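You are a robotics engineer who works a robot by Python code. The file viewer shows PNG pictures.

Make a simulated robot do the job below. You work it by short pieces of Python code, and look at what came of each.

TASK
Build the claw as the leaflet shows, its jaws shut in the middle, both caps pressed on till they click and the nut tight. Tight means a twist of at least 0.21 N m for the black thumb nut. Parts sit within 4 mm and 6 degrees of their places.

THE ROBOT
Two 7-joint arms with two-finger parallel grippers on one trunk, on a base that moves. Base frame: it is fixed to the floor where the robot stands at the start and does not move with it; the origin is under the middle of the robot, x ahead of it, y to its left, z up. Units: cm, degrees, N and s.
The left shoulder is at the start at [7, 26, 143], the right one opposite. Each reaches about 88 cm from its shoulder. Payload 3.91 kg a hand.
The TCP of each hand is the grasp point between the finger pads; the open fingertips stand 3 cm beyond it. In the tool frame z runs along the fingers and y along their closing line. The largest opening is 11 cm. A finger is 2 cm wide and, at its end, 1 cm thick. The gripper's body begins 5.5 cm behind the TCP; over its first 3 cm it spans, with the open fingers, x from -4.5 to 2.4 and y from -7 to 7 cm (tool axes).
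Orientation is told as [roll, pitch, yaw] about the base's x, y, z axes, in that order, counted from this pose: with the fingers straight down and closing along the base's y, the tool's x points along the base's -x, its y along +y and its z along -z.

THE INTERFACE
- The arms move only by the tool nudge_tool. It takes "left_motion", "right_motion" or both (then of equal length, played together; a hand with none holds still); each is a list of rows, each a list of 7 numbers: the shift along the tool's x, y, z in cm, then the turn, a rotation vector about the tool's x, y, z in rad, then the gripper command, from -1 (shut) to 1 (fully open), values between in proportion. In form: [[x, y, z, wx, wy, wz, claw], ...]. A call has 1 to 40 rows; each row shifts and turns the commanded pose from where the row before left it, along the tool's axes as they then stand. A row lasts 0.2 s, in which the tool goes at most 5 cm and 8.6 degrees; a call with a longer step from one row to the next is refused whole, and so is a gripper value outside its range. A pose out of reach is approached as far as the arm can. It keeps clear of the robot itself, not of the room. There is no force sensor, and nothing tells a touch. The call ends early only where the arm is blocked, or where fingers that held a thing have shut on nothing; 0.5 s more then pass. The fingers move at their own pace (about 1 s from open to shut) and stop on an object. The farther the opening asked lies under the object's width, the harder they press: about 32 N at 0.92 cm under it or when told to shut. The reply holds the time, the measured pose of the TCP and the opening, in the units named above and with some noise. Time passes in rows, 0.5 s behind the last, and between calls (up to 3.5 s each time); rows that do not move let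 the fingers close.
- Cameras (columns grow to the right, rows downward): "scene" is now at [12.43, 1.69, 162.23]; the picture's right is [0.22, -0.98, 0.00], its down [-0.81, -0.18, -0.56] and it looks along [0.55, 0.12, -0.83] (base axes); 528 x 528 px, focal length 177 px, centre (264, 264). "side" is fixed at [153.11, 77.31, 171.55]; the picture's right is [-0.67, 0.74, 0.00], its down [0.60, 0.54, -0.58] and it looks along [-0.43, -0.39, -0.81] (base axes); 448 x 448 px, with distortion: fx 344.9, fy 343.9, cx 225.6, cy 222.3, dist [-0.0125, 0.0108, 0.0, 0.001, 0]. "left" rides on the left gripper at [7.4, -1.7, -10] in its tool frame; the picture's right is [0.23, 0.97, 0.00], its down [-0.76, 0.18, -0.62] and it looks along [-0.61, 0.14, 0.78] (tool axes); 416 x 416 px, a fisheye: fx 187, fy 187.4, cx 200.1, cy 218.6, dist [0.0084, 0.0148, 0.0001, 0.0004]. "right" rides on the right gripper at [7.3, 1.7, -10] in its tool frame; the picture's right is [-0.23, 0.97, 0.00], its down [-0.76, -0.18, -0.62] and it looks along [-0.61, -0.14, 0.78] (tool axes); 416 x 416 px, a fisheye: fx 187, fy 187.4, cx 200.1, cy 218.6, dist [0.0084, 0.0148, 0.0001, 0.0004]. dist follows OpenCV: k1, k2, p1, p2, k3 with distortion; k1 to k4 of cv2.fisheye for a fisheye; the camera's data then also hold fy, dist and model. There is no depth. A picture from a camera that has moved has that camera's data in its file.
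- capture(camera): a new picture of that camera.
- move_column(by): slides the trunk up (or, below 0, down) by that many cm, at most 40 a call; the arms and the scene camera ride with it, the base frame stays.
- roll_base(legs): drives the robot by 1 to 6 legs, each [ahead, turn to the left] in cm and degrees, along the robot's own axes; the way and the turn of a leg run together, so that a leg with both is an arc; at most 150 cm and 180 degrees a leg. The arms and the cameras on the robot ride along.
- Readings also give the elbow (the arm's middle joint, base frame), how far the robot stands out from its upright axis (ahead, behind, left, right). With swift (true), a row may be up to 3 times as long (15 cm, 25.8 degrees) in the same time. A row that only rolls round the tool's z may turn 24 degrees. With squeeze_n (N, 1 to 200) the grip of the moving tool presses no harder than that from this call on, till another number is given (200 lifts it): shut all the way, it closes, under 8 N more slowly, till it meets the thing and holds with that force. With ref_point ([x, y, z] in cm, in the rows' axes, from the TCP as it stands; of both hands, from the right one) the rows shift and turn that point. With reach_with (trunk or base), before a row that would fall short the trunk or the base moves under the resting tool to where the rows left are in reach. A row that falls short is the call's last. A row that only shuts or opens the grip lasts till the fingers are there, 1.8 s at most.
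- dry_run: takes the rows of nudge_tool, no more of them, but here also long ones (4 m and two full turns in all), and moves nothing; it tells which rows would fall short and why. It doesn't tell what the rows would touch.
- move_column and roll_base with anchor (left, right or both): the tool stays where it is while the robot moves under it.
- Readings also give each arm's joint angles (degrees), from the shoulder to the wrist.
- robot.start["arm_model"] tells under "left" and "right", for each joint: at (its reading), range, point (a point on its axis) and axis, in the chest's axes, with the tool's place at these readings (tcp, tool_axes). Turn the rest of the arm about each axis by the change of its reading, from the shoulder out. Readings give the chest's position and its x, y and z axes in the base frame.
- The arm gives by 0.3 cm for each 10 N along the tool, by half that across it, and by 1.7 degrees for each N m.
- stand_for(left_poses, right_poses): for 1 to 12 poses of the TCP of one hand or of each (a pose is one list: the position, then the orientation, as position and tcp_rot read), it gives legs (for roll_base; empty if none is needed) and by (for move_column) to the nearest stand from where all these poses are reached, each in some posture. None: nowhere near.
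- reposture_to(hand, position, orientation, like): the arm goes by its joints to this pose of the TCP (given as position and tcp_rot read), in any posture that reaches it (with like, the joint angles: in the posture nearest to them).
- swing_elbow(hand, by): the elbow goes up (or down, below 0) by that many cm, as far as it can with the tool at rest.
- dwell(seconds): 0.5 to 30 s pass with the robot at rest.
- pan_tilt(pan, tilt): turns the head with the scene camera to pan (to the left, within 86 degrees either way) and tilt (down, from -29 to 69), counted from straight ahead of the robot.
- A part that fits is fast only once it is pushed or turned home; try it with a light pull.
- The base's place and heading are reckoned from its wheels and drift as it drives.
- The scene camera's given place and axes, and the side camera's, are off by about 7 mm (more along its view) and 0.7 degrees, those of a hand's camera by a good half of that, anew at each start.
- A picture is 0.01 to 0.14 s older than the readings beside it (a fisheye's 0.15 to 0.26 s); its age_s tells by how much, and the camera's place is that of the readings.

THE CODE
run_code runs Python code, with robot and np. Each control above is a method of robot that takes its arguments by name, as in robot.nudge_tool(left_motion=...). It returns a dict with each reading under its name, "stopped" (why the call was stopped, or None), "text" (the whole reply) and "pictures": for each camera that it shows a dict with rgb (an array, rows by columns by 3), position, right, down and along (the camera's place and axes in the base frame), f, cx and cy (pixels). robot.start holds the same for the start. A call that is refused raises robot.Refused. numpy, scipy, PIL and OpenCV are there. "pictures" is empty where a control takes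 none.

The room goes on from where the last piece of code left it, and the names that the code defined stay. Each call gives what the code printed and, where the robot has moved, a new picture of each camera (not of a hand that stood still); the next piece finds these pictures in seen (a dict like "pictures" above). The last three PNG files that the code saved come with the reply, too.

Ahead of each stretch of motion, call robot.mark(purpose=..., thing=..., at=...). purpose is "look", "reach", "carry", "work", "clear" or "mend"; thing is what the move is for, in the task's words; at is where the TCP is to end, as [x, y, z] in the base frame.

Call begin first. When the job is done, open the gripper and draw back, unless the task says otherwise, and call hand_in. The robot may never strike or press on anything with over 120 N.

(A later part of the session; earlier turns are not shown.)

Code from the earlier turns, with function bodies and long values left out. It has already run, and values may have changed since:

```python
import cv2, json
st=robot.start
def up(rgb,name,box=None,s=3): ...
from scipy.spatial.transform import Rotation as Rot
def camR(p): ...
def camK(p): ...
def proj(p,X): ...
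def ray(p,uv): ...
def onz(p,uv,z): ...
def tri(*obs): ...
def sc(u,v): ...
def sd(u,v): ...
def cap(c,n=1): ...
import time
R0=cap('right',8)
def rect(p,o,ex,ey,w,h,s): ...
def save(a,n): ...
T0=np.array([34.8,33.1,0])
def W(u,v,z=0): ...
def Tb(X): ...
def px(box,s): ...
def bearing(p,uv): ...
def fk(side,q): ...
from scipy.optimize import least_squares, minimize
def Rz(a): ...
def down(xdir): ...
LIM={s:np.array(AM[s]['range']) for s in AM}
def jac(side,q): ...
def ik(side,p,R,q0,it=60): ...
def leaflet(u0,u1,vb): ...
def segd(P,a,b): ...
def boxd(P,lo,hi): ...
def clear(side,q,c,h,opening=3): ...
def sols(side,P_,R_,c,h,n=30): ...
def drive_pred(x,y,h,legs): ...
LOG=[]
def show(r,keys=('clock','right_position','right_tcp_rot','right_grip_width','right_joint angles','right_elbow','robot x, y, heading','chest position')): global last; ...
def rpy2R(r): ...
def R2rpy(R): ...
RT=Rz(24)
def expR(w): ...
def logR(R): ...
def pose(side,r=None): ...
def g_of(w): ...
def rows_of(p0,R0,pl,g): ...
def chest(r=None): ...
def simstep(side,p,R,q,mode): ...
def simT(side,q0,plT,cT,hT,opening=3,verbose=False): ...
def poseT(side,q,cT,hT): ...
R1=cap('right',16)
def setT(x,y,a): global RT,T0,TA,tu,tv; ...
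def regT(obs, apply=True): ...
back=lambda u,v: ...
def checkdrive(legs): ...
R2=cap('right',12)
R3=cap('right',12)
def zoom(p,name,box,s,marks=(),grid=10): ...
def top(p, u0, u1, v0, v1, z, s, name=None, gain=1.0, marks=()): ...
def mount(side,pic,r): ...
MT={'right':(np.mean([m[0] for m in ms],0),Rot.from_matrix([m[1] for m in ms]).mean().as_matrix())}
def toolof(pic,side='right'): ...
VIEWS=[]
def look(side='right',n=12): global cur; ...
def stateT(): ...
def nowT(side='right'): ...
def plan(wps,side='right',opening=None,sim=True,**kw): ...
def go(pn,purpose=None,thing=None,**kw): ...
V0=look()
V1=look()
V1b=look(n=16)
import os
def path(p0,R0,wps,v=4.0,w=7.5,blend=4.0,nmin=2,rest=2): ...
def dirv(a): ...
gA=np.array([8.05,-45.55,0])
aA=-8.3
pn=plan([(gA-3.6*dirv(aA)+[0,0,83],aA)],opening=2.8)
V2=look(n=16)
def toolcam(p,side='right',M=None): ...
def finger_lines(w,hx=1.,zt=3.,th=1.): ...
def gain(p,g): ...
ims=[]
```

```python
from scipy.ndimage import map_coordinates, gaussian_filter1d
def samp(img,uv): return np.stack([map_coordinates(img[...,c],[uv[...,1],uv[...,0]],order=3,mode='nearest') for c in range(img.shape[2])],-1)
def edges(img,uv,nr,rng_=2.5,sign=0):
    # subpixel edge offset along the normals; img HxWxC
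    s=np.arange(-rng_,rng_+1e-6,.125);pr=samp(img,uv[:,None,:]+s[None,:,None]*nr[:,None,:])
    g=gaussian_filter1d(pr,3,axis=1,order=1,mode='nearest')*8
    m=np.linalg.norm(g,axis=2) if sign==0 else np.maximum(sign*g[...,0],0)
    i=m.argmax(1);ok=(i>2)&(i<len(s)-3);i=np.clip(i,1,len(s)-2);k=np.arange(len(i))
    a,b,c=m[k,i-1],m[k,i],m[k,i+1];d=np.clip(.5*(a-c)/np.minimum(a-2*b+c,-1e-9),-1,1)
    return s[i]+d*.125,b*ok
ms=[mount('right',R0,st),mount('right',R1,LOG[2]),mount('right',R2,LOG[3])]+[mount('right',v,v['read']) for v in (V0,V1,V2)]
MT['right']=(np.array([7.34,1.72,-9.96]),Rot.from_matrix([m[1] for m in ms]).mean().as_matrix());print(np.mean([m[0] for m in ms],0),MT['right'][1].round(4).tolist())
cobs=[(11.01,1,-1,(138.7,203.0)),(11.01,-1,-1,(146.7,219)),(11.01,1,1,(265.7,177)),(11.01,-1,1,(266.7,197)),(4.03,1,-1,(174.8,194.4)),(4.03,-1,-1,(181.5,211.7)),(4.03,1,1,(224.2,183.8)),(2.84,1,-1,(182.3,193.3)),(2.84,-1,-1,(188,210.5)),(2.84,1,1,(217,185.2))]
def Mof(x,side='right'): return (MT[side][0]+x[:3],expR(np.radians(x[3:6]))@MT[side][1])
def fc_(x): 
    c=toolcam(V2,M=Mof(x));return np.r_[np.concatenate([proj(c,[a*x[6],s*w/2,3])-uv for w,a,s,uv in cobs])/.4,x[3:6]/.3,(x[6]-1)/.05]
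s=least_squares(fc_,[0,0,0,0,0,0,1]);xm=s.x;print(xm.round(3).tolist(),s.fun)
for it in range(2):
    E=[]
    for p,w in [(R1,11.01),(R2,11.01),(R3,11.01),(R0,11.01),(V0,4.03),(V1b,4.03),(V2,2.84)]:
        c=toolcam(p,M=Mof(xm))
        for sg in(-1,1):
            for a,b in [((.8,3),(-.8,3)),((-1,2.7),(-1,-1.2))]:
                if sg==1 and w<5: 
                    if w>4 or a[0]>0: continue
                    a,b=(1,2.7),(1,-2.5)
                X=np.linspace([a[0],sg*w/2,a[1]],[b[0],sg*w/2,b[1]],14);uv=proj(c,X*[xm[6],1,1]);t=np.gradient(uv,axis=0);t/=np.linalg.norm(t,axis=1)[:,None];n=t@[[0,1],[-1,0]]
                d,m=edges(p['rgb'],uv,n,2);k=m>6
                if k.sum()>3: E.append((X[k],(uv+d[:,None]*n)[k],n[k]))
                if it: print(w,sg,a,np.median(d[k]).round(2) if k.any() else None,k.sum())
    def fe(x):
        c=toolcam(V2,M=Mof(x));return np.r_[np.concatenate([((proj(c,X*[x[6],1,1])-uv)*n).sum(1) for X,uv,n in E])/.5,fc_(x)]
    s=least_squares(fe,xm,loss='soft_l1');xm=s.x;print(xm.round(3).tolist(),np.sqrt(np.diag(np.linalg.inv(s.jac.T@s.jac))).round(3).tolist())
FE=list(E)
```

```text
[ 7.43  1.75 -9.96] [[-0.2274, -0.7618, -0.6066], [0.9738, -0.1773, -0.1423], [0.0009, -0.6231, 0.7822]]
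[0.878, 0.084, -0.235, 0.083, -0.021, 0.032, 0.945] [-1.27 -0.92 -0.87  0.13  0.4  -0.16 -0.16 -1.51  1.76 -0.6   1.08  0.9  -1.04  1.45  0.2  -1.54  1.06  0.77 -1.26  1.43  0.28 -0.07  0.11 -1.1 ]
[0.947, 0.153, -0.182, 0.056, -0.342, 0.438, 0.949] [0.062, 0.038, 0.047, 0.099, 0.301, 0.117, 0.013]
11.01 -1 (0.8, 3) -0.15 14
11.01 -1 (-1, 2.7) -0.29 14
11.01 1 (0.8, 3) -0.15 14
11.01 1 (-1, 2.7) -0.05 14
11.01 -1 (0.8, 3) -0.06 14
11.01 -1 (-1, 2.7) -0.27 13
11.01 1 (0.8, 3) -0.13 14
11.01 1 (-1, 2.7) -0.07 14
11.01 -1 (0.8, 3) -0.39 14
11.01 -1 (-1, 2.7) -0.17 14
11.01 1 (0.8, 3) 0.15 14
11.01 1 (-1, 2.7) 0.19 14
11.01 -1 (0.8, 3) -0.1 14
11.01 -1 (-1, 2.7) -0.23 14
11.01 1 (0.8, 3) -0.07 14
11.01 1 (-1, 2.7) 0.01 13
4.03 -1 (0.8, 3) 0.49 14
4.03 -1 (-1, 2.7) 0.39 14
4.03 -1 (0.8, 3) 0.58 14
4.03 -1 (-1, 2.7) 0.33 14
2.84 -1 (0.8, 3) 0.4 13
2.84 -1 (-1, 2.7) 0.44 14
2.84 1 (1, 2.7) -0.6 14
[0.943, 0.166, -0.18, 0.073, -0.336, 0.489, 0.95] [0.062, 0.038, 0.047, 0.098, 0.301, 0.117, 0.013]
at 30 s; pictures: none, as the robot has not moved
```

```python
def fe(x):
    c=toolcam(V2,M=Mof(x));out=[]
    for X,uv,n in FE:
        X=X*[x[6],1,1];w={5.5:11.0,2.0:4.0,1.4:2.8}[round(abs(X[0,1]),1)];X[:,1]=np.sign(X[:,1])*(w/2+x[7]);out.append(((proj(c,X)-uv)*n).sum(1))
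    return np.r_[np.concatenate(out)/.5,x[3:6]/.3,x[7]/.05,(x[6]-1)/.05]
s=least_squares(fe,np.r_[xm[:7],0],loss='soft_l1');print(s.x.round(3).tolist(),np.sqrt(np.diag(np.linalg.inv(s.jac.T@s.jac))).round(3).tolist(),s.fun.std()*.5)
XM={'right':s.x[:6].copy()}
def fix(p,x=None):
    side=p.get('side','right');a,R=toolof(p,side);t,Rm=Mof(XM[side] if x is None else x,side)
    q=dict(p);q['position']=a+R@t;q['right'],q['down'],q['along']=(R@Rm).T;q['tool']=(a,R);return q
def circ(c,r,n=32): a=np.arange(n)*2*np.pi/n;return np.array(c)+r*np.c_[np.cos(a),np.sin(a),0*a]
def Wn(X): return np.asarray(X,float)@RT.T+T0
def hole(p,cT,r=.3,ch=(1,1,1),sign=1,it=3,sel=None,rng_=2.5):
    # fit a horizontal circle (dark inside) at height cT[2]; p is a fixed camera; returns centre (table), radius, pixel, rms
    img=(p['rgb']@np.array(ch,float))[...,None];x=np.array([cT[0],cT[1],r],float);z=cT[2]
    for k in range(it):
        X=circ([x[0],x[1],z],x[2]);uv=proj(p,Wn(X));n=uv-proj(p,Wn([x[0],x[1],z]));n/=np.linalg.norm(n,axis=1)[:,None]
        d,m=edges(img,uv,n,rng_ if k==0 else 1.75,sign);ok=m>.25*m.max()
        if sel is not None: ok&=sel(np.arange(32)*360/32)
        Y=Tb(onz(p,(uv+d[:,None]*n)[ok],z));s=least_squares(lambda x:np.hypot(Y[:,0]-x[0],Y[:,1]-x[1])-x[2],x,loss='soft_l1',f_scale=.02);x=s.x
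    c=np.array([x[0],x[1],z]);return c,x[2],proj(p,Wn(c)),s.fun.std()
F={}
for n,a,b,ch in [('gA',(815,431),(761,450),(1,0,0)),('gB',(860,705),(819,839),(1,0,0)),('gBh',(833,800),(781,972),(1,0,0)),('l1',(591,832),(437,1019),(0,0,1)),('l2',(544,840),(369,1030),(0,0,1)),('l3',(496,848),(301,1042),(0,0,1))]:
    h1=hole(V1b,[35-a[0]/30,-60+a[1]/30,75.6],ch=ch);h2=hole(V2,[26-b[0]/42,-56+b[1]/42,75.6],ch=ch);F[n]=(h1[2],h2[2])
    X,res=tri((fix(V1b),h1[2]),(fix(V2),h2[2]));print(n,Tb(X),res,round(h1[1],3),round(h2[1],3))
for n,a,b in [('corner',(1033,162),(1079,60))]:
    X,res=tri((fix(V1b),proj(V1b,W(35-a[0]/30,-60+a[1]/30,75.6))),(fix(V2),proj(V2,W(26-b[0]/42,-56+b[1]/42,75.6))));print(n,Tb(X),res)
save(np.hstack([top(fix(v),-1,26,-56,-24,75.3,26,None,1.5) for v in(V1b,V2)]),'a.png')
zoom(gain(V2,1.7),'b.png',(5,5,155,215),7);
```

```text
[0.997, 0.154, -0.441, -0.022, -0.157, 0.409, 1.034, 0.095] [0.078, 0.033, 0.046, 0.088, 0.255, 0.107, 0.064, 0.009] 0.32409833421383155
gA [  8.73 -45.51  75.92] [array([ 0.2, -0.3]), array([-0.1,  0.6])] 0.289 0.322
gB [  7.48 -36.36  76.26] [array([ 0.2, -0.5]), array([0.1, 0.8])] 0.316 0.319
gBh [  8.4  -33.26  76.29] [array([ 0.1, -0.4]), array([0.1, 0.6])] 0.272 0.277
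l1 [ 16.45 -32.29  76.38] [array([ 0.4, -0.6]), array([-0.,  1.])] 0.254 0.296
l2 [ 18.   -32.11  76.49] [array([ 0.5, -0.9]), array([-0.1,  1.4])] 0.3 0.303
l3 [ 19.59 -31.84  76.46] [array([ 0.6, -0.8]), array([-0.1,  1.3])] 0.314 0.302
corner [ -1.21 -56.2   72.37] [array([-0.1,  0.2]), array([-0. , -0.3])]
at 30 s; pictures: a.png, b.png
```

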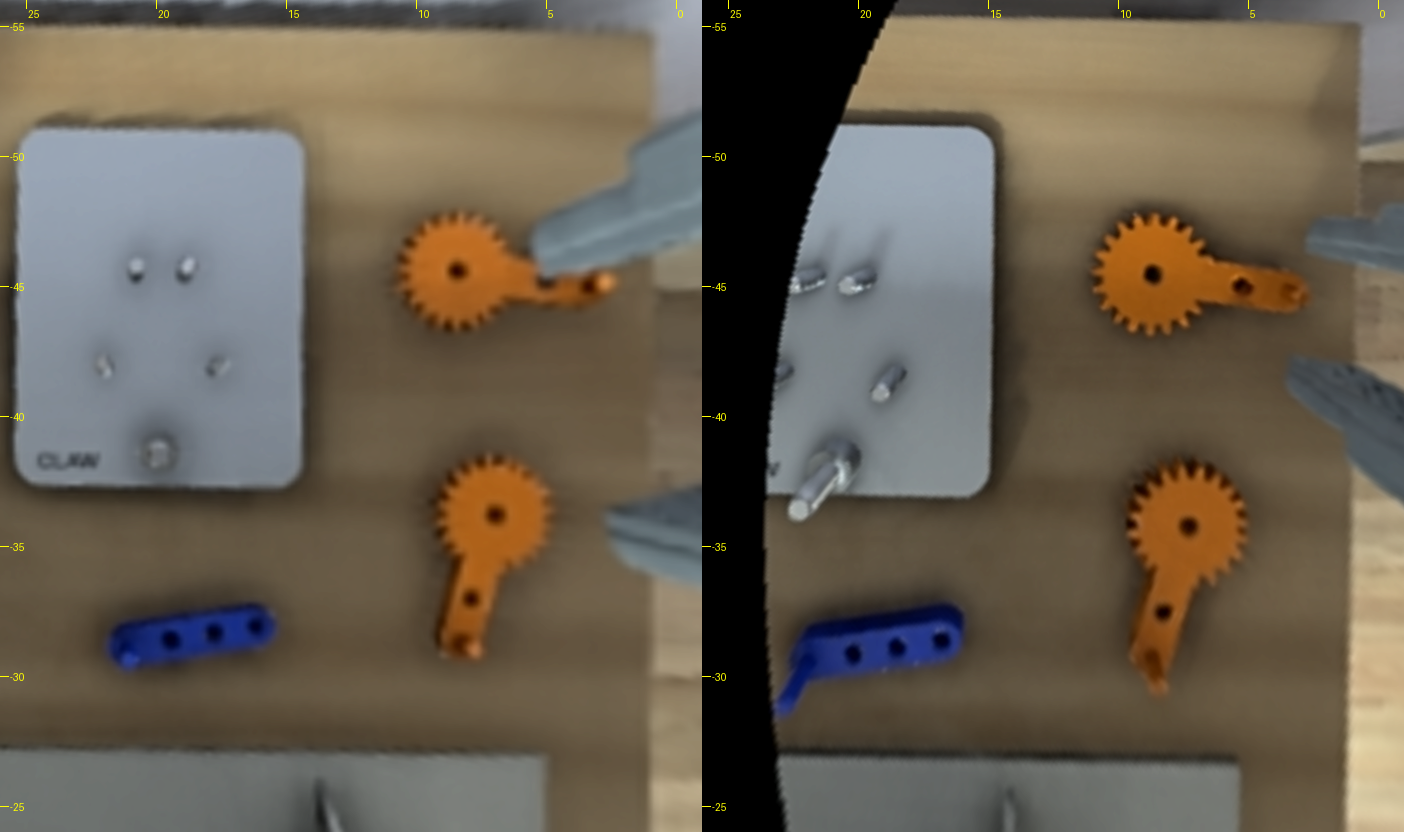

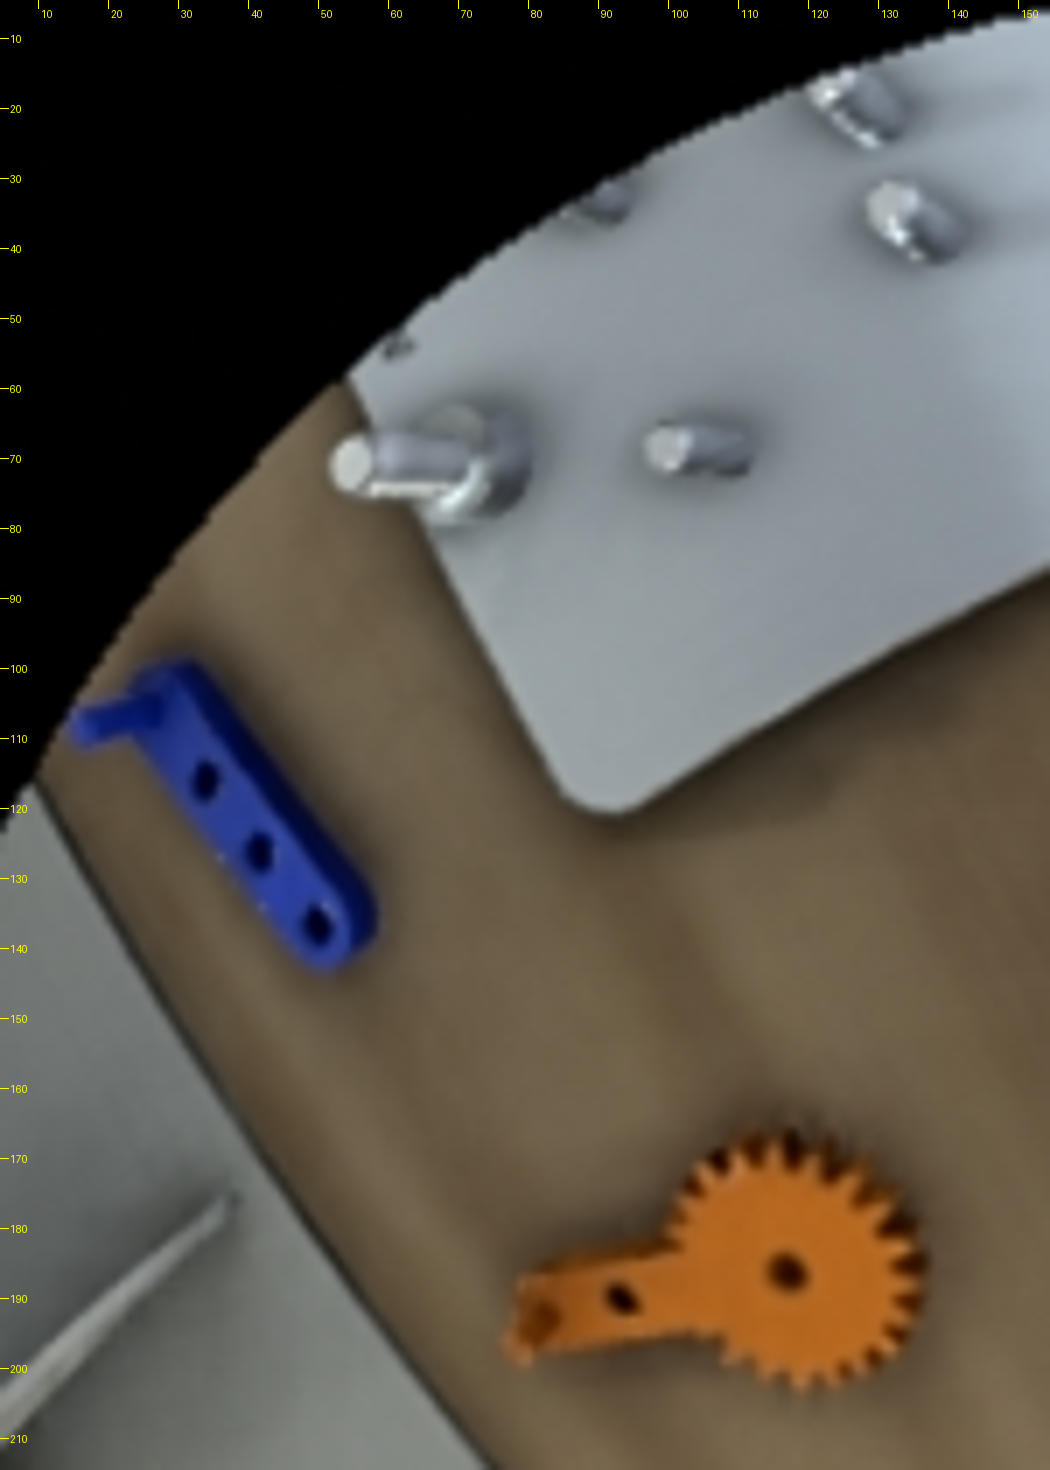

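```python
f2=fix(V2);zt=76.2
for nm,c0,h0 in [('A',[8.73,-45.45],[5.45,-45.0]),('B',[7.48,-36.36],[8.4,-33.26])]:
    c,r,_,e=hole(f2,[*c0,zt],ch=(1,0,0));h,r2,_,e2=hole(f2,[*h0,zt],ch=(1,0,0))
    arm=np.degrees(np.arctan2(*(h-c)[1::-1]));print(nm,c.round(3).tolist(),r,e,h,r2,e2,'arm',arm,np.linalg.norm(h-c))
    a=np.radians(np.arange(30,330.1,.5))
    pr=samp(f2['rgb'],proj(f2,Wn(c+2.07*np.c_[np.cos(a+np.radians(arm)),np.sin(a+np.radians(arm)),0*a])))[:,0];pr=pr-gaussian_filter1d(pr,30)
    for N in(20,21,22,23,24):
        z=(pr*np.exp(1j*N*a)).sum();print(N,round(abs(z)),round(np.degrees(np.angle(z))/N,2))
top(f2,2,12,-49,-42,zt,120,'a.png',1.7);top(f2,13,24,-47,-29,zt,70,'b.png',1.5);top(fix(V1b),13,26,-52,-36,zt,80,'c.png',1.6);
```

```text
A [8.845, -45.586, 76.2] 0.3191279986995418 0.015549245100612195 [  5.57 -45.11  76.2 ] 0.33048893639756877 0.03312866731081547 arm 171.7460741679407 3.3102456184989784
20 9978 5.5
21 1720 -3.62
22 1830 -3.08
23 1264 -4.57
24 1074 -2.45
B [7.547, -36.366, 76.2] 0.31618810413262116 0.00823585201175512 [  8.45 -33.23  76.2 ] 0.27535929204941195 0.013053791127411559 arm 73.9157063995065 3.267901898888444
20 6241 4.36
21 520 -3.67
22 927 -4.53
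23 872 -3.75
24 227 -3.88
at 30 s; pictures: a.png, b.png, c.png
```

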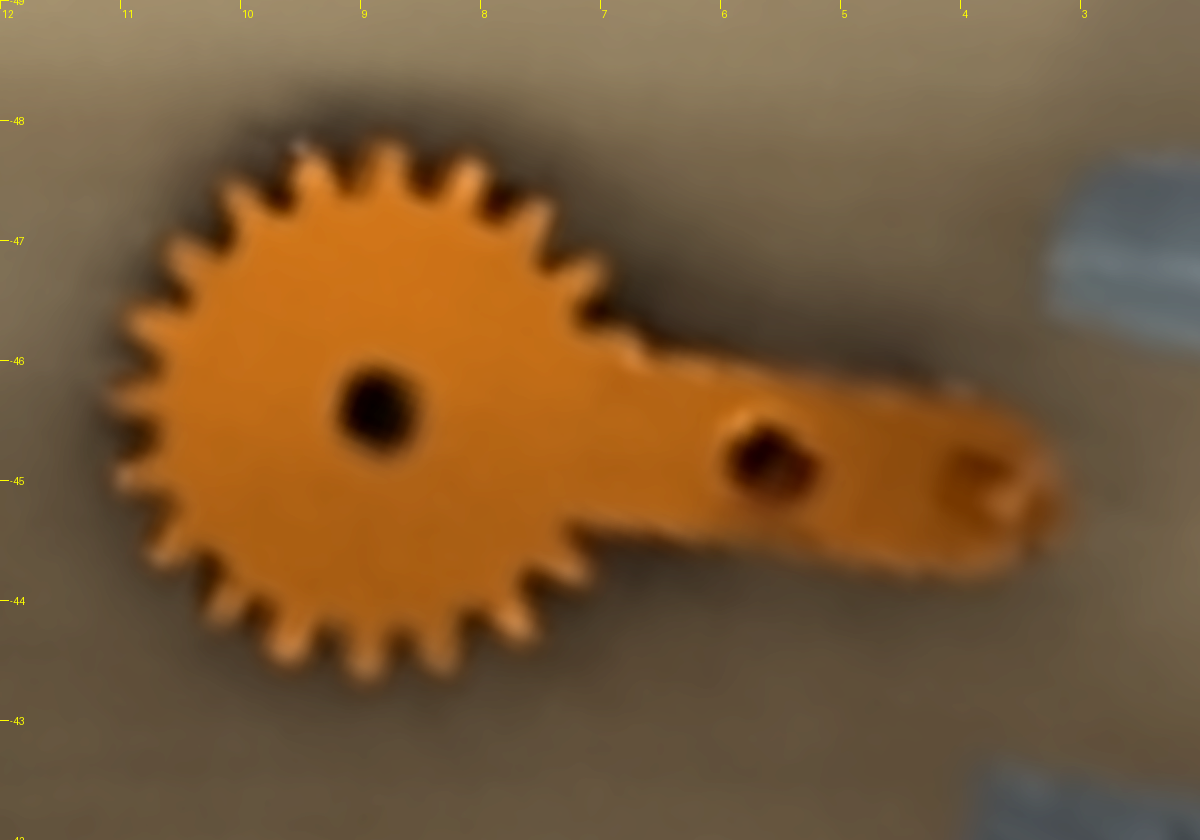

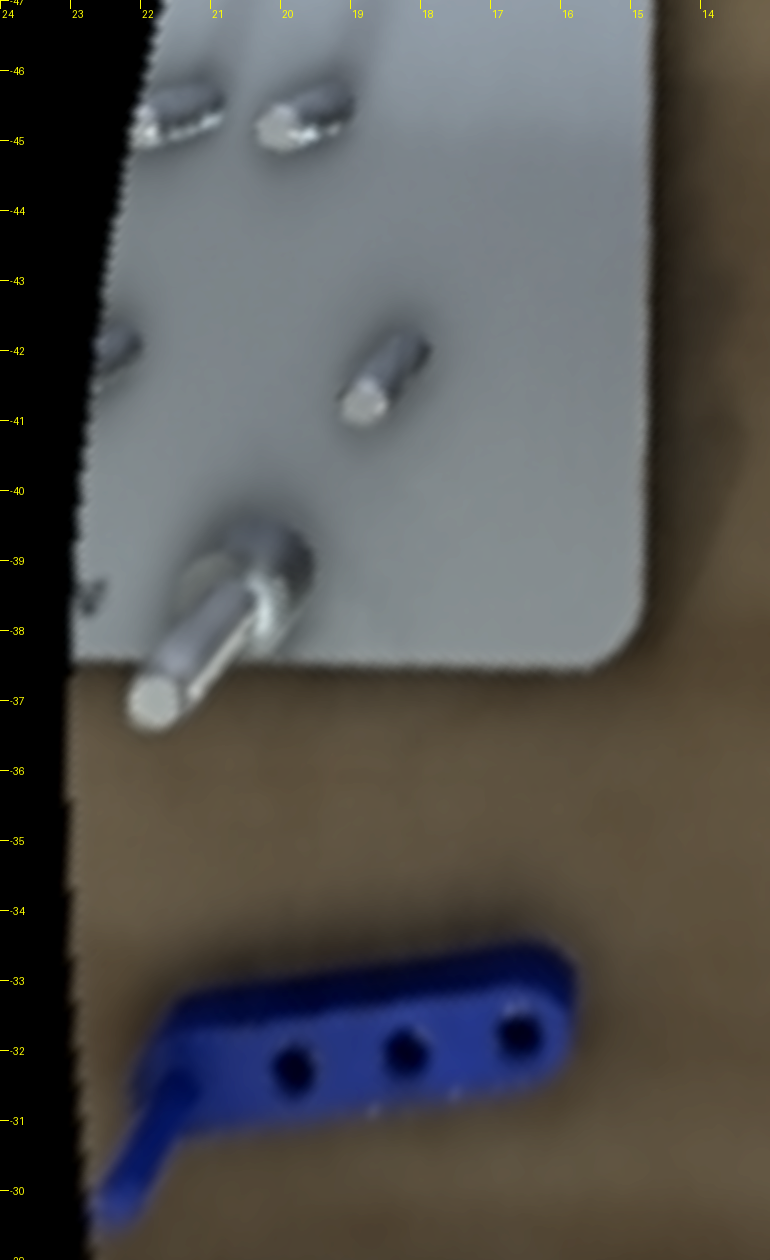

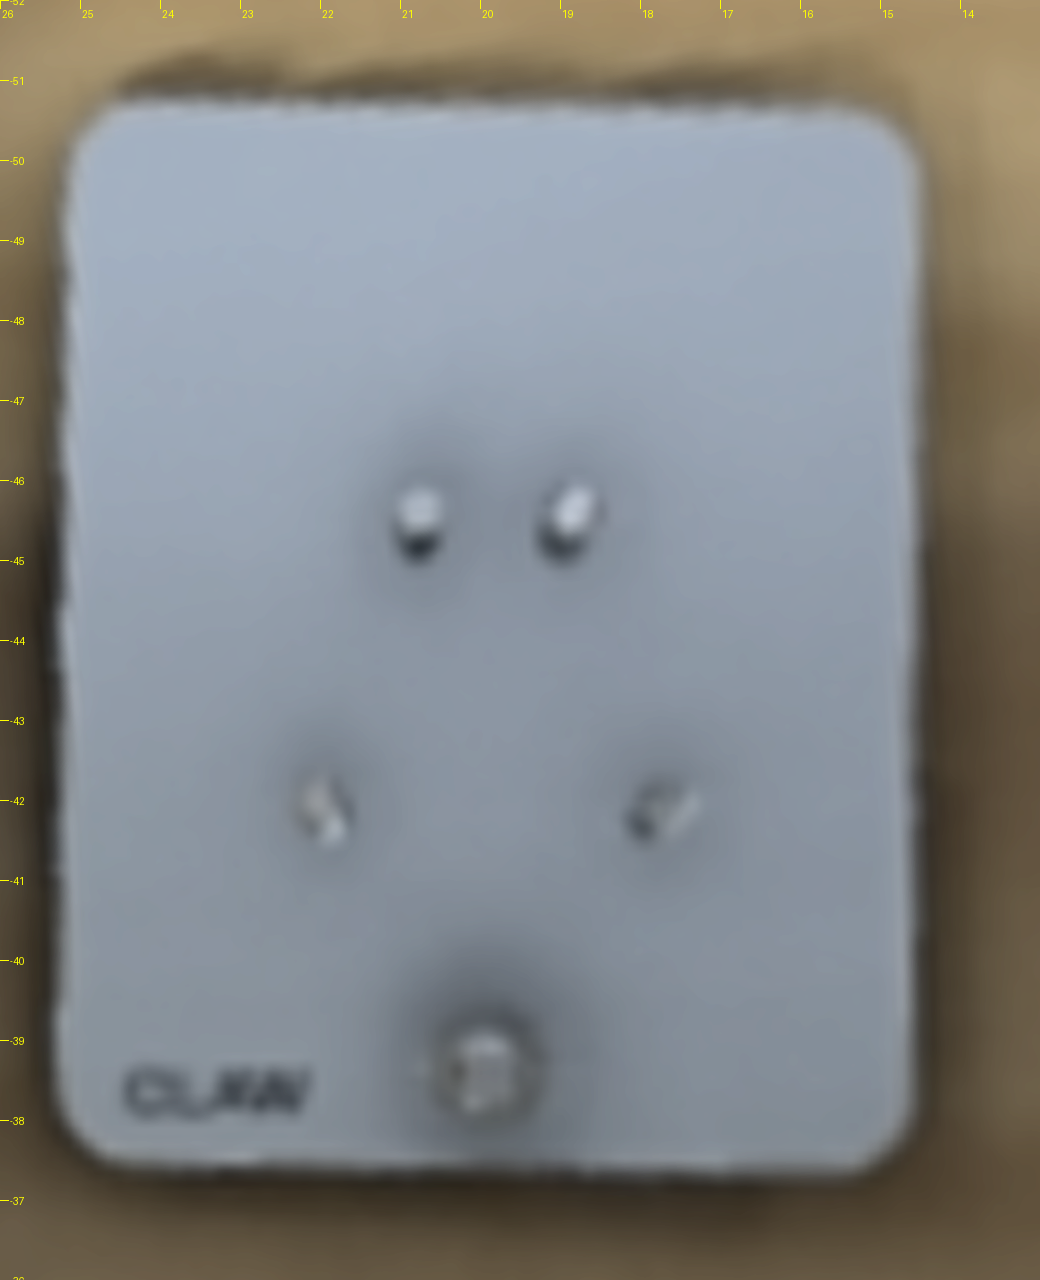

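```python
PAR=dict(zT=75.4,tp=.7,W=10.6,yf=4.3,yb=-8.95,rc=.9,a=2.02,b=.9,c=3.5,d=3.05,hp=1.7,rp=.27,hs=3.4,rs=.3,tg=.8,wa=.72,La=4.85,Lh=3.25,rh=.3,wl=.72,rt=2.2,rr=1.77,hgp=1.0,hlp=2.0,fs=0.,dcx=0.,dcy=0.,dk=0.,fh=1.03,fo=.09)
for i in range(6): PAR['mright%d'%i]=XM['right'][i]
def arc(c,r,a0,a1,n,z): a=np.radians(np.linspace(a0,a1,n));d=np.c_[np.cos(a),np.sin(a),0*a];return np.array([c[0],c[1],z])+r*d,d
def ring(c,r,z,n=16): return arc(c,r,0,360-360/n,n,z)
def seg(p,q,n,z):
    X=np.linspace([p[0],p[1],z],[q[0],q[1],z],n);t=X[-1]-X[0];t/=np.linalg.norm(t);return X,np.tile([t[1],-t[0],0],(n,1))
LUM=(.33,.34,.33);RED=(1,0,-.7);BLU=(-.8,0,1)
def m_plate(P):
    w,f,b,r=P['W']/2,P['yf'],P['yb'],P['rc'];C={};ch=(0,.3,.7)
    C['e0']=(*seg((w,b+1.3),(w,f-1.3),30,0),ch,-1);C['e1']=(*seg((w-1.3,f),(-w+1.3,f),24,0),ch,-1);C['e2']=(*seg((-w,f-1.3),(-w,b+1.3),30,0),ch,-1);C['e3']=(*seg((-w+1.3,b),(w-1.3,b),24,0),ch,-1)
    for k,c in pins(P).items(): C[k]=(*ring(c,P['rs' if k=='S' else 'rp'],P['hs' if k=='S' else 'hp']),LUM,-1)
    return C
def pins(P): return {'GR':(P['a'],0),'GL':(-P['a'],0),'LR':(P['b'],-P['c']),'LL':(-P['b'],-P['c']),'S':(0,P['d'])}
def m_gear(P):  # origin: top face centre, arm along +x
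    C={'h':(*ring((0,0),P['rh'],0),RED,1),'h2':(*ring((P['Lh'],0),P['rh'],0),RED,1),'s0':(*seg((2.6,-P['wa']),(4.8,-P['wa']),10,0),RED,-1),'s1':(*seg((4.8,P['wa']),(2.6,P['wa']),10,0),RED,-1)}
    return C
def m_link(P):
    C={'h%d'%i:(*ring((P['La']*i/3,0),P['rh'],0),BLU,1) for i in range(3)}
    C['s0']=(*seg((0,-P['wl']),(4.2,-P['wl']),16,0),BLU,-1);C['s1']=(*seg((4.2,P['wl']),(0,P['wl']),16,0),BLU,-1);C['e']=(*arc((0,0),P['wl'],100,260,9,0),BLU,-1)
    return C
def m_line(P): return {'l':(*seg((-7,0),(7,0),30,0),(-.6,0,1),-1)}
def m_line2(P): return {'l':(*seg((-7,0),(7,0),30,0),(1,0,-.3),-1)}
MOD=dict(plate=m_plate,gear=m_gear,link=m_link,line=m_line,line2=m_line2)
OBJ={}  # name -> (kind, z function or 'tool')
def addobj(n,kind,u,v,a,zf): OBJ[n]=(kind,zf);PAR[n+'_u'],PAR[n+'_v'],PAR[n+'_a']=float(u),float(v),float(a)
def vtool(i,P=None):
    P=P or PAR;p=VIEWS[i]
    if 'toolT' not in p:
        a,R=toolof(p,p['side']);x,y,t=p['T'];p['toolT']=(Rz(t).T@(a-[x,y,0]),Rz(t).T@R)
    a,R=p['toolT'];d=np.array([P.get('v%d_%d'%(i,k),0.) for k in range(6)])
    return a+d[:3],expR(np.radians(d[3:]))@R
def vcam(i,P=None):  # camera in the table frame
    P=P or PAR;p=VIEWS[i];a,R=vtool(i,P);s=p['side'];t,Rm=Mof(np.array([P['m%s%d'%(s,k)] for k in range(6)]),s)
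    q=dict(p);q['position']=a+R@t;q['right'],q['down'],q['along']=(R@Rm).T
    if s=='right': q['f']=p['f']*(1+P['fs']);q['fy']=p['fy']*(1+P['fs']);q['cx']=p['cx']+P['dcx'];q['cy']=p['cy']+P['dcy'];q['dist']=p['dist']+[P['dk'],0,0,0]
    return q
def opose(n,i=None,P=None):
    P=P or PAR;zf=OBJ[n][1]
    if zf=='tool':
        a,R=vtool(i,P);R=R@np.diag([1.,-1,-1]);return a+R@[P[n+'_u'],P[n+'_v'],P[n+'_z']],R@expR(np.radians([P.get(n+'_rx',0),P.get(n+'_ry',0),0]))@Rz(P[n+'_a'])
    return np.array([P[n+'_u'],P[n+'_v'],zf(P)]),Rz(P[n+'_a'])
def prism(c,r,z0,z1): return np.vstack([ring(c,r,z0,12)[0],ring(c,r,z1,12)[0]])
def solids(kind,P):
    if kind=='plate': return [prism(c,.3,0,P['hs' if k=='S' else 'hp']) for k,c in pins(P).items()]+[prism((0,P['d']),.65,0,1.)]
    if kind=='gear': return [prism((0,0),2.25,-P['tg'],0),np.vstack([prism((0,0),.72,-P['tg'],0),prism((P['La'],0),.72,-P['tg'],0)]),prism((P['La'],0),.3,0,P['hgp'])]
    if kind=='link': return [np.vstack([prism((0,0),.72,-P['tg'],0),prism((P['La'],0),.72,-P['tg'],0)]),prism((P['La'],0),.3,0,P['hlp'])]
    return SOL[kind](P) if kind in SOL else []
SOL={}
def inhull(uv,H,m):
    h=cv2.convexHull(H.astype(np.float32));return np.array([cv2.pointPolygonTest(h,(float(a),float(b)),True)>-m for a,b in uv])
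SEE={}  # view -> {object: curves to use or None}
def measure(i,rng_=2.,thr=2.5):
    c=vcam(i);a,R=vtool(i);w=VIEWS[i]['read'][VIEWS[i]['side']+'_grip_width']/2+.08;occ=[]
    for s in(-1,1):
        for t,z0,z1 in[(1.0,3,1),(1.45,1.2,-2),(1.45,-2,-5.5)]: occ.append((proj(c,a+np.array([[x,s*y,z] for x in(-1,1) for y in(w,w+t) for z in(z0,z1)])@R.T),1e9,None))
    for y in range(-7,7,2): occ.append((proj(c,a+np.array([[x,yy,z] for x in(-2,2) for yy in(y,y+2) for z in(-5.4,-9)])@R.T),1e9,None))
    for n in SEE[i]:
        o,Ro=opose(n,i)
        for S_ in solids(OBJ[n][0],PAR): X=o+S_@Ro.T;occ.append((proj(c,X),X[:,2].max(),n))
    out=[]
    for n,use in SEE[i].items():
        o,Ro=opose(n,i)
        for k,(X,N,ch,sg) in MOD[OBJ[n][0]](PAR).items():
            if use is not None and k not in use: continue
            X=o+X@Ro.T;N=N@Ro.T;uv=proj(c,X);t=proj(c,X+.02*np.cross(Ro[:,2],N))-uv;nn=t@[[0,1],[-1,0]];nn/=np.linalg.norm(nn,axis=1)[:,None];nn*=np.sign(((proj(c,X+.02*N)-uv)*nn).sum(1))[:,None]
            ok=(np.hypot(uv[:,0]-c['cx'],uv[:,1]-c['cy'])<210)&(uv.min(1)>4)&(uv.max(1)<411)
            for H,zt,nm in occ:
                sel=ok&(X[:,2]<zt-.1)
                if sel.any(): ok[sel]&=~inhull(uv[sel],H,2.0)
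            if ok.sum()<3: continue
            idx=np.where(ok)[0];d,m=edges((c['rgb']@np.array(ch,float))[...,None],uv[idx],nn[idx],rng_,sg);g=m>max(thr,.25*np.median(m))
            if g.sum()>=3: out.append((i,n,k,idx[g],(uv[idx]+d[:,None]*nn[idx])[g],nn[idx][g]))
    return out
PRI={'fs':(0,.003),'dcx':(0,.7),'dcy':(0,.7),'dk':(0,.002),'fh':(1,.05),'fo':(0,.1),'mright3':(0,.35),'mright4':(0,.35),'mright5':(0,.35),'tp':(.7,.3),'tg':(.8,.03)}
VS={}
def fingerres(P):
    x=np.array([P['mright%d'%k] for k in range(6)]);c=toolcam(vcam(3,P),M=Mof(x));out=[]
    X=np.vstack([e[0] for e in FE])*[P['fh'],1,1];uv=np.vstack([e[1] for e in FE]);n=np.vstack([e[2] for e in FE]);X[:,1]+=np.sign(X[:,1])*P['fo']
    return ((proj(c,X)-uv)*n).sum(1)/.7
def solve(views,free,rngs=(3,2,1.5),fingers=False,verbose=True,sig=.35,freeviews=None,extra=None):
    names=[]
    for f in free: names+= [f+'_u',f+'_v',f+'_a'] if f in OBJ else (['%s%d'%(f,k) for k in range(6)] if f in('mright','mleft') else [f])
    for i in (views if freeviews is None else freeviews):
        for k in range(6): n='v%d_%d'%(i,k);names.append(n);PAR.setdefault(n,0.);s_=VS.get(i,(.07,.07,.06,.1,.1,.1));PRI[n]=(0,s_[k])
    pr=[(j,*PRI.get(n,(PAR[n],5. if n.endswith('_a') else 1.))) for j,n in enumerate(names)];pm=np.array([p[1] for p in pr]);psd=np.array([p[2] for p in pr])
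    for rg in rngs:
        obs=[o for i in views for o in measure(i,rg)]
        def res(x,parts=False):
            P=dict(PAR);P.update(zip(names,x));M={k:MOD[k](P) for k in {OBJ[o[1]][0] for o in obs}};out=[]
            for i in views:
                oo=[o for o in obs if o[0]==i]
                if not oo: continue
                ps={n:opose(n,i,P) for n in {o[1] for o in oo}}
                X=np.vstack([ps[o[1]][0]+M[OBJ[o[1]][0]][o[2]][0][o[3]]@ps[o[1]][1].T for o in oo])
                out.append(((proj(vcam(i,P),X)-np.vstack([o[4] for o in oo]))*np.vstack([o[5] for o in oo])).sum(1))
            out=np.concatenate(out)
            if parts: return out
            return np.r_[out/sig,(x-pm)/psd,fingerres(P) if fingers else [],extra(P) if extra else []]
        s=least_squares(res,[PAR[n] for n in names],loss='soft_l1',f_scale=1.5,x_scale=np.minimum(psd,.1),max_nfev=25);PAR.update(zip(names,map(float,s.x)))
    sd=dict(zip(names,np.sqrt(np.diag(np.linalg.pinv(s.jac.T@s.jac)))))
    global LASTOBS;LASTOBS=obs
    if verbose:
        print(' '.join('%s=%.3f(%.3f)'%(n,PAR[n],sd[n]) for n in names if not(n[0]=='v' and n[1].isdigit())))
        r_=res(s.x,True);j=0;txt={i:'' for i in views}
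        for o in obs: e=r_[j:j+len(o[3])];j+=len(e);txt[o[0]]+=' %s.%s:%d,%.2f/%.2f'%(o[1],o[2],len(e),e.mean(),e.std())
        for i in views: print('v',i,np.array([PAR.get('v%d_%d'%(i,k),0) for k in range(6)]),txt[i] if verbose>1 else '')
        print('rms',r_.std().round(3))
    return sd
def overlay(i,name,box=(0,0,416,290),s=3.5,g=1.5,objs=None):
    c=vcam(i);mk=[]
    for n in objs or SEE[i]:
        o,Ro=opose(n,i)
        for k,cv in MOD[OBJ[n][0]](PAR).items(): mk.append(proj(c,o+cv[0]@Ro.T))
    return zoom(gain(c,g),name,box,s,mk,20)
zplate=lambda P:P['zT']+P['tp'];zpart=lambda P:P['zT']+P['tg']
addobj('P','plate',19.9,-41.7,-.6,zplate);addobj('gA','gear',8.8,-45.55,172,zpart);addobj('gB','gear',7.52,-36.36,73.9,zpart);addobj('l1','link',16.5,-32.2,8.5,zpart)
addobj('st','line',13,-27.3,-.7,lambda P:P['zT']+.2);addobj('tb','line2',9,-55,-.7,lambda P:P['zT'])
E4=['e0','e1','e2','e3']
for i in(0,2,3): SEE[i]={'P':E4 if i<3 else E4+['GL','LL','S'],'gA':None,'gB':None,'l1':None,'st':None,'tb':None}
PAR['v0_0']=.78;PAR['v0_1']=.25;VS[0]=(1,1,.2,.3,.3,1);VS[2]=(.1,.1,.2,.1,.1,.1)
t=time.time();solve([0,2,3],['P','gA','gB','l1','st_v','st_a','tb_v','tb_a','zT','tp','W','yb','rh','wa','wl','Lh','La','mright','fh','fo'],rngs=(4,2.5,1.5),fingers=True,verbose=2);print(time.time()-t)
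overlay(3,'a.png',(0,0,310,260),4.5);overlay(2,'b.png',(100,30,310,220),6);
```

```text
P_u=19.987(0.085) P_v=-41.932(0.075) P_a=-0.628(0.177) gA_u=8.893(0.086) gA_v=-45.591(0.065) gA_a=172.604(0.257) gB_u=7.552(0.091) gB_v=-36.577(0.068) gB_a=73.914(0.274) l1_u=16.426(0.091) l1_v=-32.441(0.076) l1_a=8.915(0.262) st_v=-27.509(0.079) st_a=-0.613(0.218) tb_v=-54.996(0.075) tb_a=-1.065(0.195) zT=75.702(0.085) tp=0.785(0.029) W=10.648(0.022) yb=-8.968(0.025) rh=0.254(0.003) wa=0.725(0.006) wl=0.742(0.006) Lh=3.231(0.015) La=4.727(0.025) mright0=0.918(0.064) mright1=0.101(0.034) mright2=-0.438(0.039) mright3=-0.166(0.091) mright4=0.048(0.139) mright5=0.317(0.121) fh=1.046(0.060) fo=0.072(0.011)
v 0 [ 0.42  0.23  0.17 -0.43 -0.56  0.52]  P.e0:30,0.04/0.13 P.e1:24,-0.00/0.10 P.e2:30,0.05/0.13 P.e3:24,-0.02/0.10 gA.h:16,0.08/0.09 gA.h2:16,0.02/0.20 gA.s0:8,-0.03/0.13 gA.s1:8,-0.18/0.13 gB.h:16,0.04/0.17 gB.h2:16,-0.10/0.21 gB.s0:8,0.18/0.21 gB.s1:7,-0.23/0.14 l1.h0:16,0.25/0.22 l1.h1:16,-0.05/0.20 l1.h2:16,-0.19/0.22 l1.s0:16,-0.12/0.13 l1.s1:15,-0.13/0.13 l1.e:9,-0.06/0.05 st.l:30,-0.13/0.20 tb.l:30,0.06/0.14
v 2 [ 0.03 -0.06  0.19 -0.43 -0.03 -0.14]  P.e0:30,0.04/0.15 P.e1:24,-0.04/0.09 P.e2:30,0.07/0.11 P.e3:24,-0.04/0.11 gA.h:16,0.13/0.14 gA.h2:3,0.07/0.17 gA.s0:10,0.18/0.19 gB.h:16,0.10/0.13 gB.h2:16,0.23/0.06 gB.s0:10,0.09/0.11 gB.s1:7,-0.19/0.08 l1.h0:16,0.20/0.10 l1.h1:16,-0.16/0.17 l1.h2:16,-0.00/0.06 l1.s0:16,-0.08/0.21 l1.s1:16,-0.00/0.11 l1.e:9,0.04/0.09 st.l:30,-0.02/0.12 tb.l:29,0.09/0.21
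v 3 [-0.02  0.03 -0.03  0.06 -0.01  0.15]  P.e1:12,-0.14/0.06 P.e2:30,-0.10/0.12 P.e3:11,0.06/0.07 P.GL:16,0.06/0.52 P.LL:15,-0.26/0.42 gA.h:16,-0.32/0.18 gA.h2:16,-0.19/0.43 gA.s0:10,0.05/0.08 gA.s1:10,0.04/0.21 gB.h:16,-0.08/0.12 gB.h2:16,0.22/0.22 gB.s0:10,-0.17/0.25 gB.s1:10,0.04/0.08 l1.h0:16,-0.01/0.22 l1.h1:16,0.09/0.10 l1.h2:16,-0.04/0.09 l1.s0:16,0.17/0.20 l1.s1:16,0.06/0.08 l1.e:9,0.01/0.19 st.l:30,0.12/0.05 tb.l:30,-0.05/0.30
rms 0.215
2.4252803325653076
at 30 s; pictures: a.png, b.png
```

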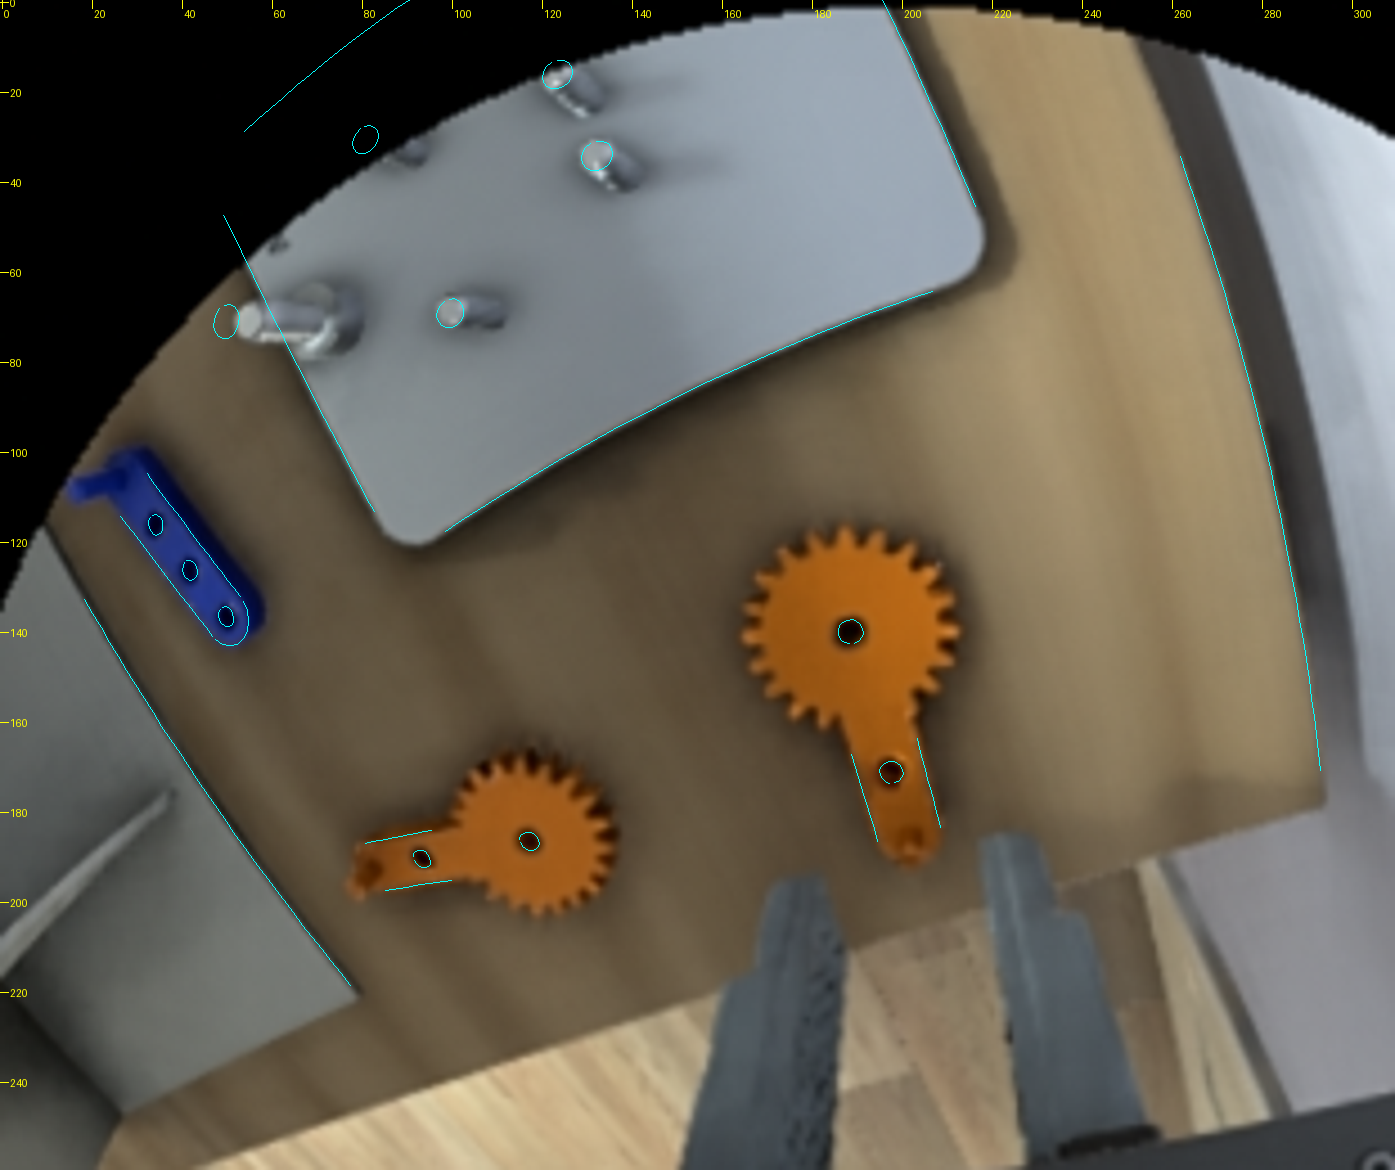

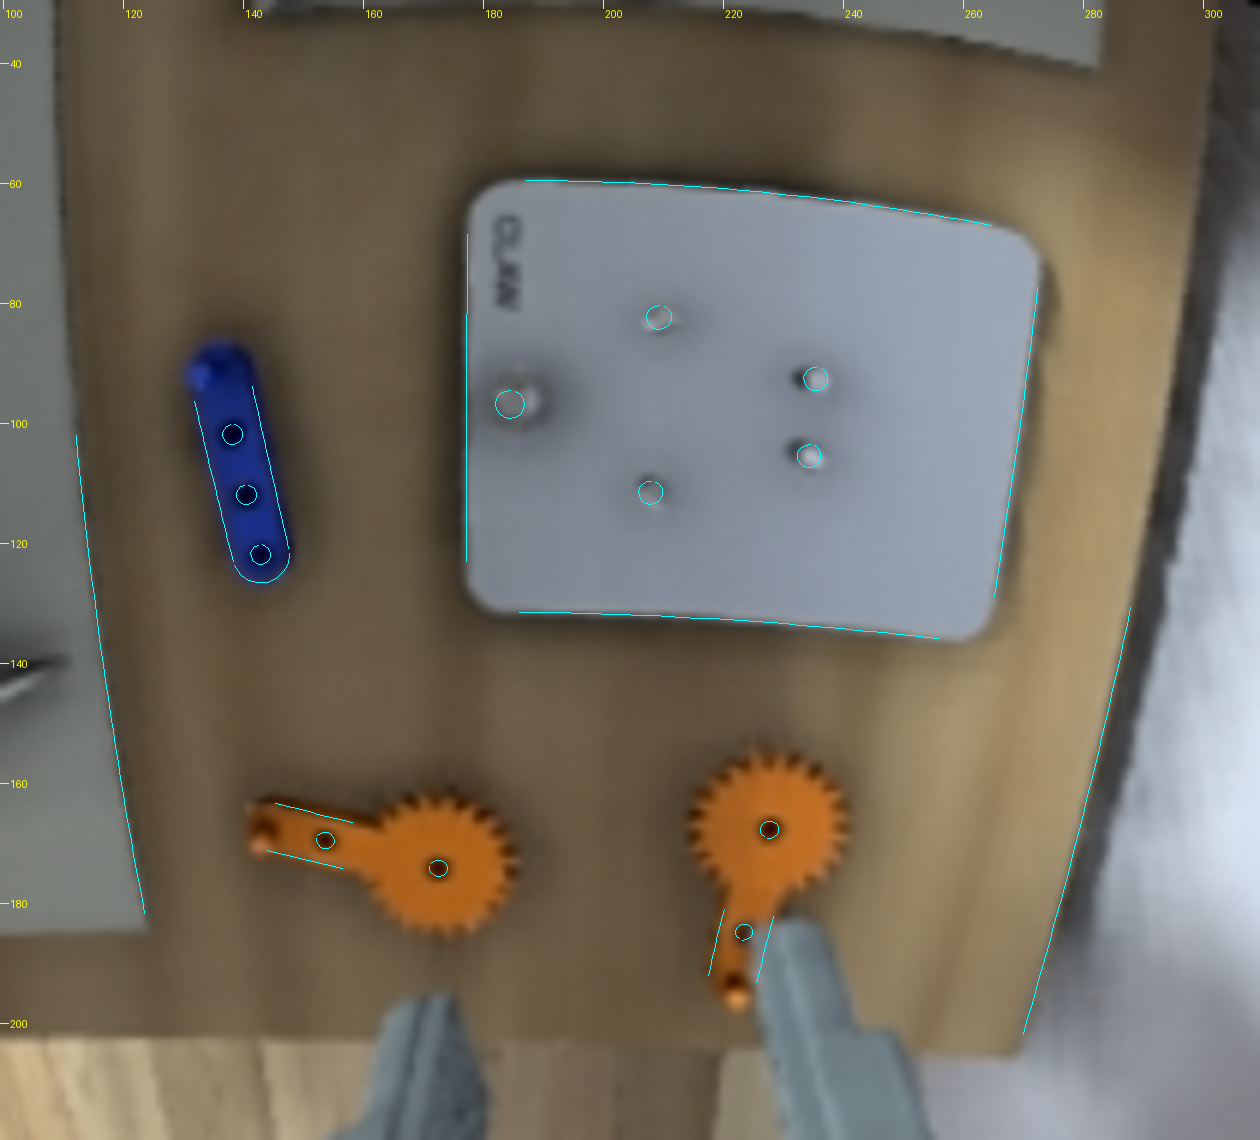

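```python
PAR['hs']=2.85
def azof(R): return np.degrees(np.arctan2(R[1,0],R[0,0]))
def planv(i,wps,opening=None,sim=False,**kw):
    # plan from the tool pose as fitted in view i
    side=VIEWS[i]['side'];p,R=vtool(i);pl=path(p,R,[(a,down(b) if np.ndim(b)==0 else b) for a,b in wps],**kw)
    if sim: simT(side,last[side+'_joint angles'],pl,*stateT(),opening if opening is not None else last[side+'_grip_width'])
    return dict(p=p,R=R,pl=pl,side=side,g=None if opening is None else g_of(opening))
def simT(side,q0,plT,cT,hT,opening=3):
    Rh=Rz(hT);q=np.array(q0,float);mc={};me=0;ml=99;lo,hi=LIM[side].T
    for a,b in plT:
        q,e=ik(side,Rh.T@(a-cT),Rh.T@b,q,25);me=max(me,e);cl,pts=clear(side,q,cT,hT,opening);ml=min(ml,np.minimum(q-lo,hi-q).min())
        for k in cl: mc[k]=float(min(mc.get(k,99),cl[k]))
    print(' sim',len(plT),q.round(0),'el',pts[3].round(0),mc,'lim',round(ml),'ERR' if me>2e-3 else '');return q
o,_=opose('gA');az=PAR['gA_a']-180
tg=o-3.9*dirv(az);tg[2]=78.9
pn=planv(3,[(tg+[0,0,2.2],az),(tg,az)],v=1.6,blend=.8,sim=True)
go(pn,'reach','first orange gear');V=look(n=16);i=len(VIEWS)-1
SEE[i]={'P':E4+['GL','LL','S'],'gA':None,'gB':None,'l1':None,'st':None,'tb':None}
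for k in (2,3,i): VS[k]=(.1,.1,.1 if k>2 else .2,.25,.25,.25)
solve([0,2,3,i],['P','gA','gB','l1','st_v','st_a','tb_v','tb_a','zT','tp','W','yb','rh','wa','wl','Lh','La','mright','fh','fo','hs'],rngs=(4,2.5,1.5),fingers=True,verbose=2)
overlay(i,'a.png',(0,0,330,280),4.2);print(vtool(i)[0])
```

```text
sim 7 [  12.   79. -146.   62.   43.   10.  -62.] el [ 17. -33. 122.] {'claw': 13.2, 'gear': 13.2, 'turn': 73.2, 'wall': 6.1} lim 0 
clock 31.5 
right_position [56.3, -6.66, 79.0] ('T', array([  5.  , -45.06,  79.  ]))
right_grip_width 2.84 
right_joint angles [8.5, 80.3, -138.8, 62.8, 40.5, 11.3, -64.3] 
right_elbow [61.76, 9.53, 122.34] ('T', array([ 16.75, -32.66, 122.34]))
chest position [30.88, 64.58, 131.03] ('T', array([ 11.81,  30.27, 131.03]))
target [  5.03 -45.09  78.9 ]
view 4 tool T [  5.07 -44.91  78.95] tilt/az [ 0.03 -0.03] -7.57 mount [ 7.36  1.55 -9.93]
P_u=20.018(0.082) P_v=-41.886(0.085) P_a=-0.579(0.209) gA_u=8.943(0.083) gA_v=-45.521(0.073) gA_a=173.114(0.252) gB_u=7.590(0.089) gB_v=-36.541(0.075) gB_a=73.902(0.269) l1_u=16.440(0.091) l1_v=-32.401(0.082) l1_a=9.207(0.276) st_v=-27.474(0.085) st_a=-0.411(0.242) tb_v=-54.948(0.084) tb_a=-1.111(0.221) zT=75.728(0.088) tp=0.829(0.021) W=10.653(0.020) yb=-8.946(0.024) rh=0.262(0.003) wa=0.727(0.004) wl=0.737(0.005) Lh=3.213(0.012) La=4.745(0.023) mright0=0.888(0.062) mright1=0.102(0.037) mright2=-0.469(0.040) mright3=-0.171(0.097) mright4=0.252(0.160) mright5=0.332(0.124) fh=1.036(0.056) fo=0.072(0.010) hs=2.784(0.022)
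v 0 [ 0.3   0.3   0.17 -0.52 -0.63  0.61]  P.e0:30,0.06/0.13 P.e1:24,-0.03/0.10 P.e2:30,0.09/0.14 P.e3:24,-0.05/0.10 gA.h:16,0.11/0.16 gA.h2:16,0.06/0.19 gA.s0:8,-0.03/0.12 gA.s1:8,-0.15/0.13 gB.h:16,0.07/0.17 gB.h2:16,-0.07/0.23 gB.s0:8,0.22/0.21 gB.s1:7,-0.22/0.14 l1.h0:16,0.29/0.23 l1.h1:16,-0.01/0.20 l1.h2:16,-0.16/0.21 l1.s0:16,-0.14/0.14 l1.s1:15,-0.15/0.13 l1.e:9,-0.06/0.07 st.l:30,-0.14/0.21 tb.l:30,0.08/0.14
v 2 [-0.02  0.02  0.2  -0.58 -0.06 -0.08]  P.e0:30,0.09/0.15 P.e1:24,-0.09/0.09 P.e2:30,0.12/0.11 P.e3:24,-0.09/0.12 gA.h:16,0.18/0.19 gA.h2:3,0.04/0.19 gA.s0:10,0.14/0.17 gB.h:16,0.15/0.13 gB.h2:16,0.28/0.12 gB.s0:10,0.11/0.11 gB.s1:8,-0.15/0.08 l1.h0:16,0.25/0.13 l1.h1:16,-0.11/0.17 l1.h2:16,0.05/0.05 l1.s0:16,-0.10/0.23 l1.s1:16,-0.02/0.10 l1.e:9,0.05/0.10 st.l:30,-0.04/0.12 tb.l:29,0.09/0.22
v 3 [-0.    0.08 -0.03  0.04  0.04  0.24]  P.e1:12,-0.03/0.06 P.e2:30,-0.07/0.13 P.e3:11,0.05/0.07 P.GL:16,0.05/0.49 P.LL:15,-0.11/0.43 P.S:13,-0.03/0.17 gA.h:16,-0.27/0.16 gA.h2:16,-0.11/0.45 gA.s0:10,0.06/0.11 gA.s1:10,0.10/0.25 gB.h:16,-0.02/0.14 gB.h2:16,0.28/0.20 gB.s0:10,-0.12/0.26 gB.s1:10,0.05/0.08 l1.h0:16,0.04/0.15 l1.h1:16,0.15/0.09 l1.h2:16,0.01/0.09 l1.s0:16,0.18/0.20 l1.s1:16,0.01/0.09 l1.e:9,0.02/0.17 st.l:30,0.08/0.06 tb.l:29,-0.02/0.25
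v 4 [ 0.02 -0.13 -0.05 -0.47 -0.13 -0.22]  P.e1:12,-0.18/0.06 P.e2:30,-0.10/0.24 P.e3:7,0.12/0.10 P.GL:16,0.02/0.44 gA.h:16,-0.23/0.39 gA.h2:16,-0.43/0.28 gA.s0:10,-0.10/0.25 gA.s1:10,-0.15/0.36 gB.h:16,-0.33/0.16 gB.h2:16,0.16/0.27 gB.s0:10,0.12/0.19 gB.s1:10,0.06/0.13 l1.h0:16,0.14/0.24 l1.h1:16,0.11/0.15 l1.s0:11,0.12/0.14 l1.s1:11,-0.02/0.03 l1.e:9,0.03/0.19 st.l:25,0.10/0.08 tb.l:28,-0.02/0.34
rms 0.237
[  5.08 -45.04  78.91]
at 32 s; pictures: scene, right, side, a.png
```

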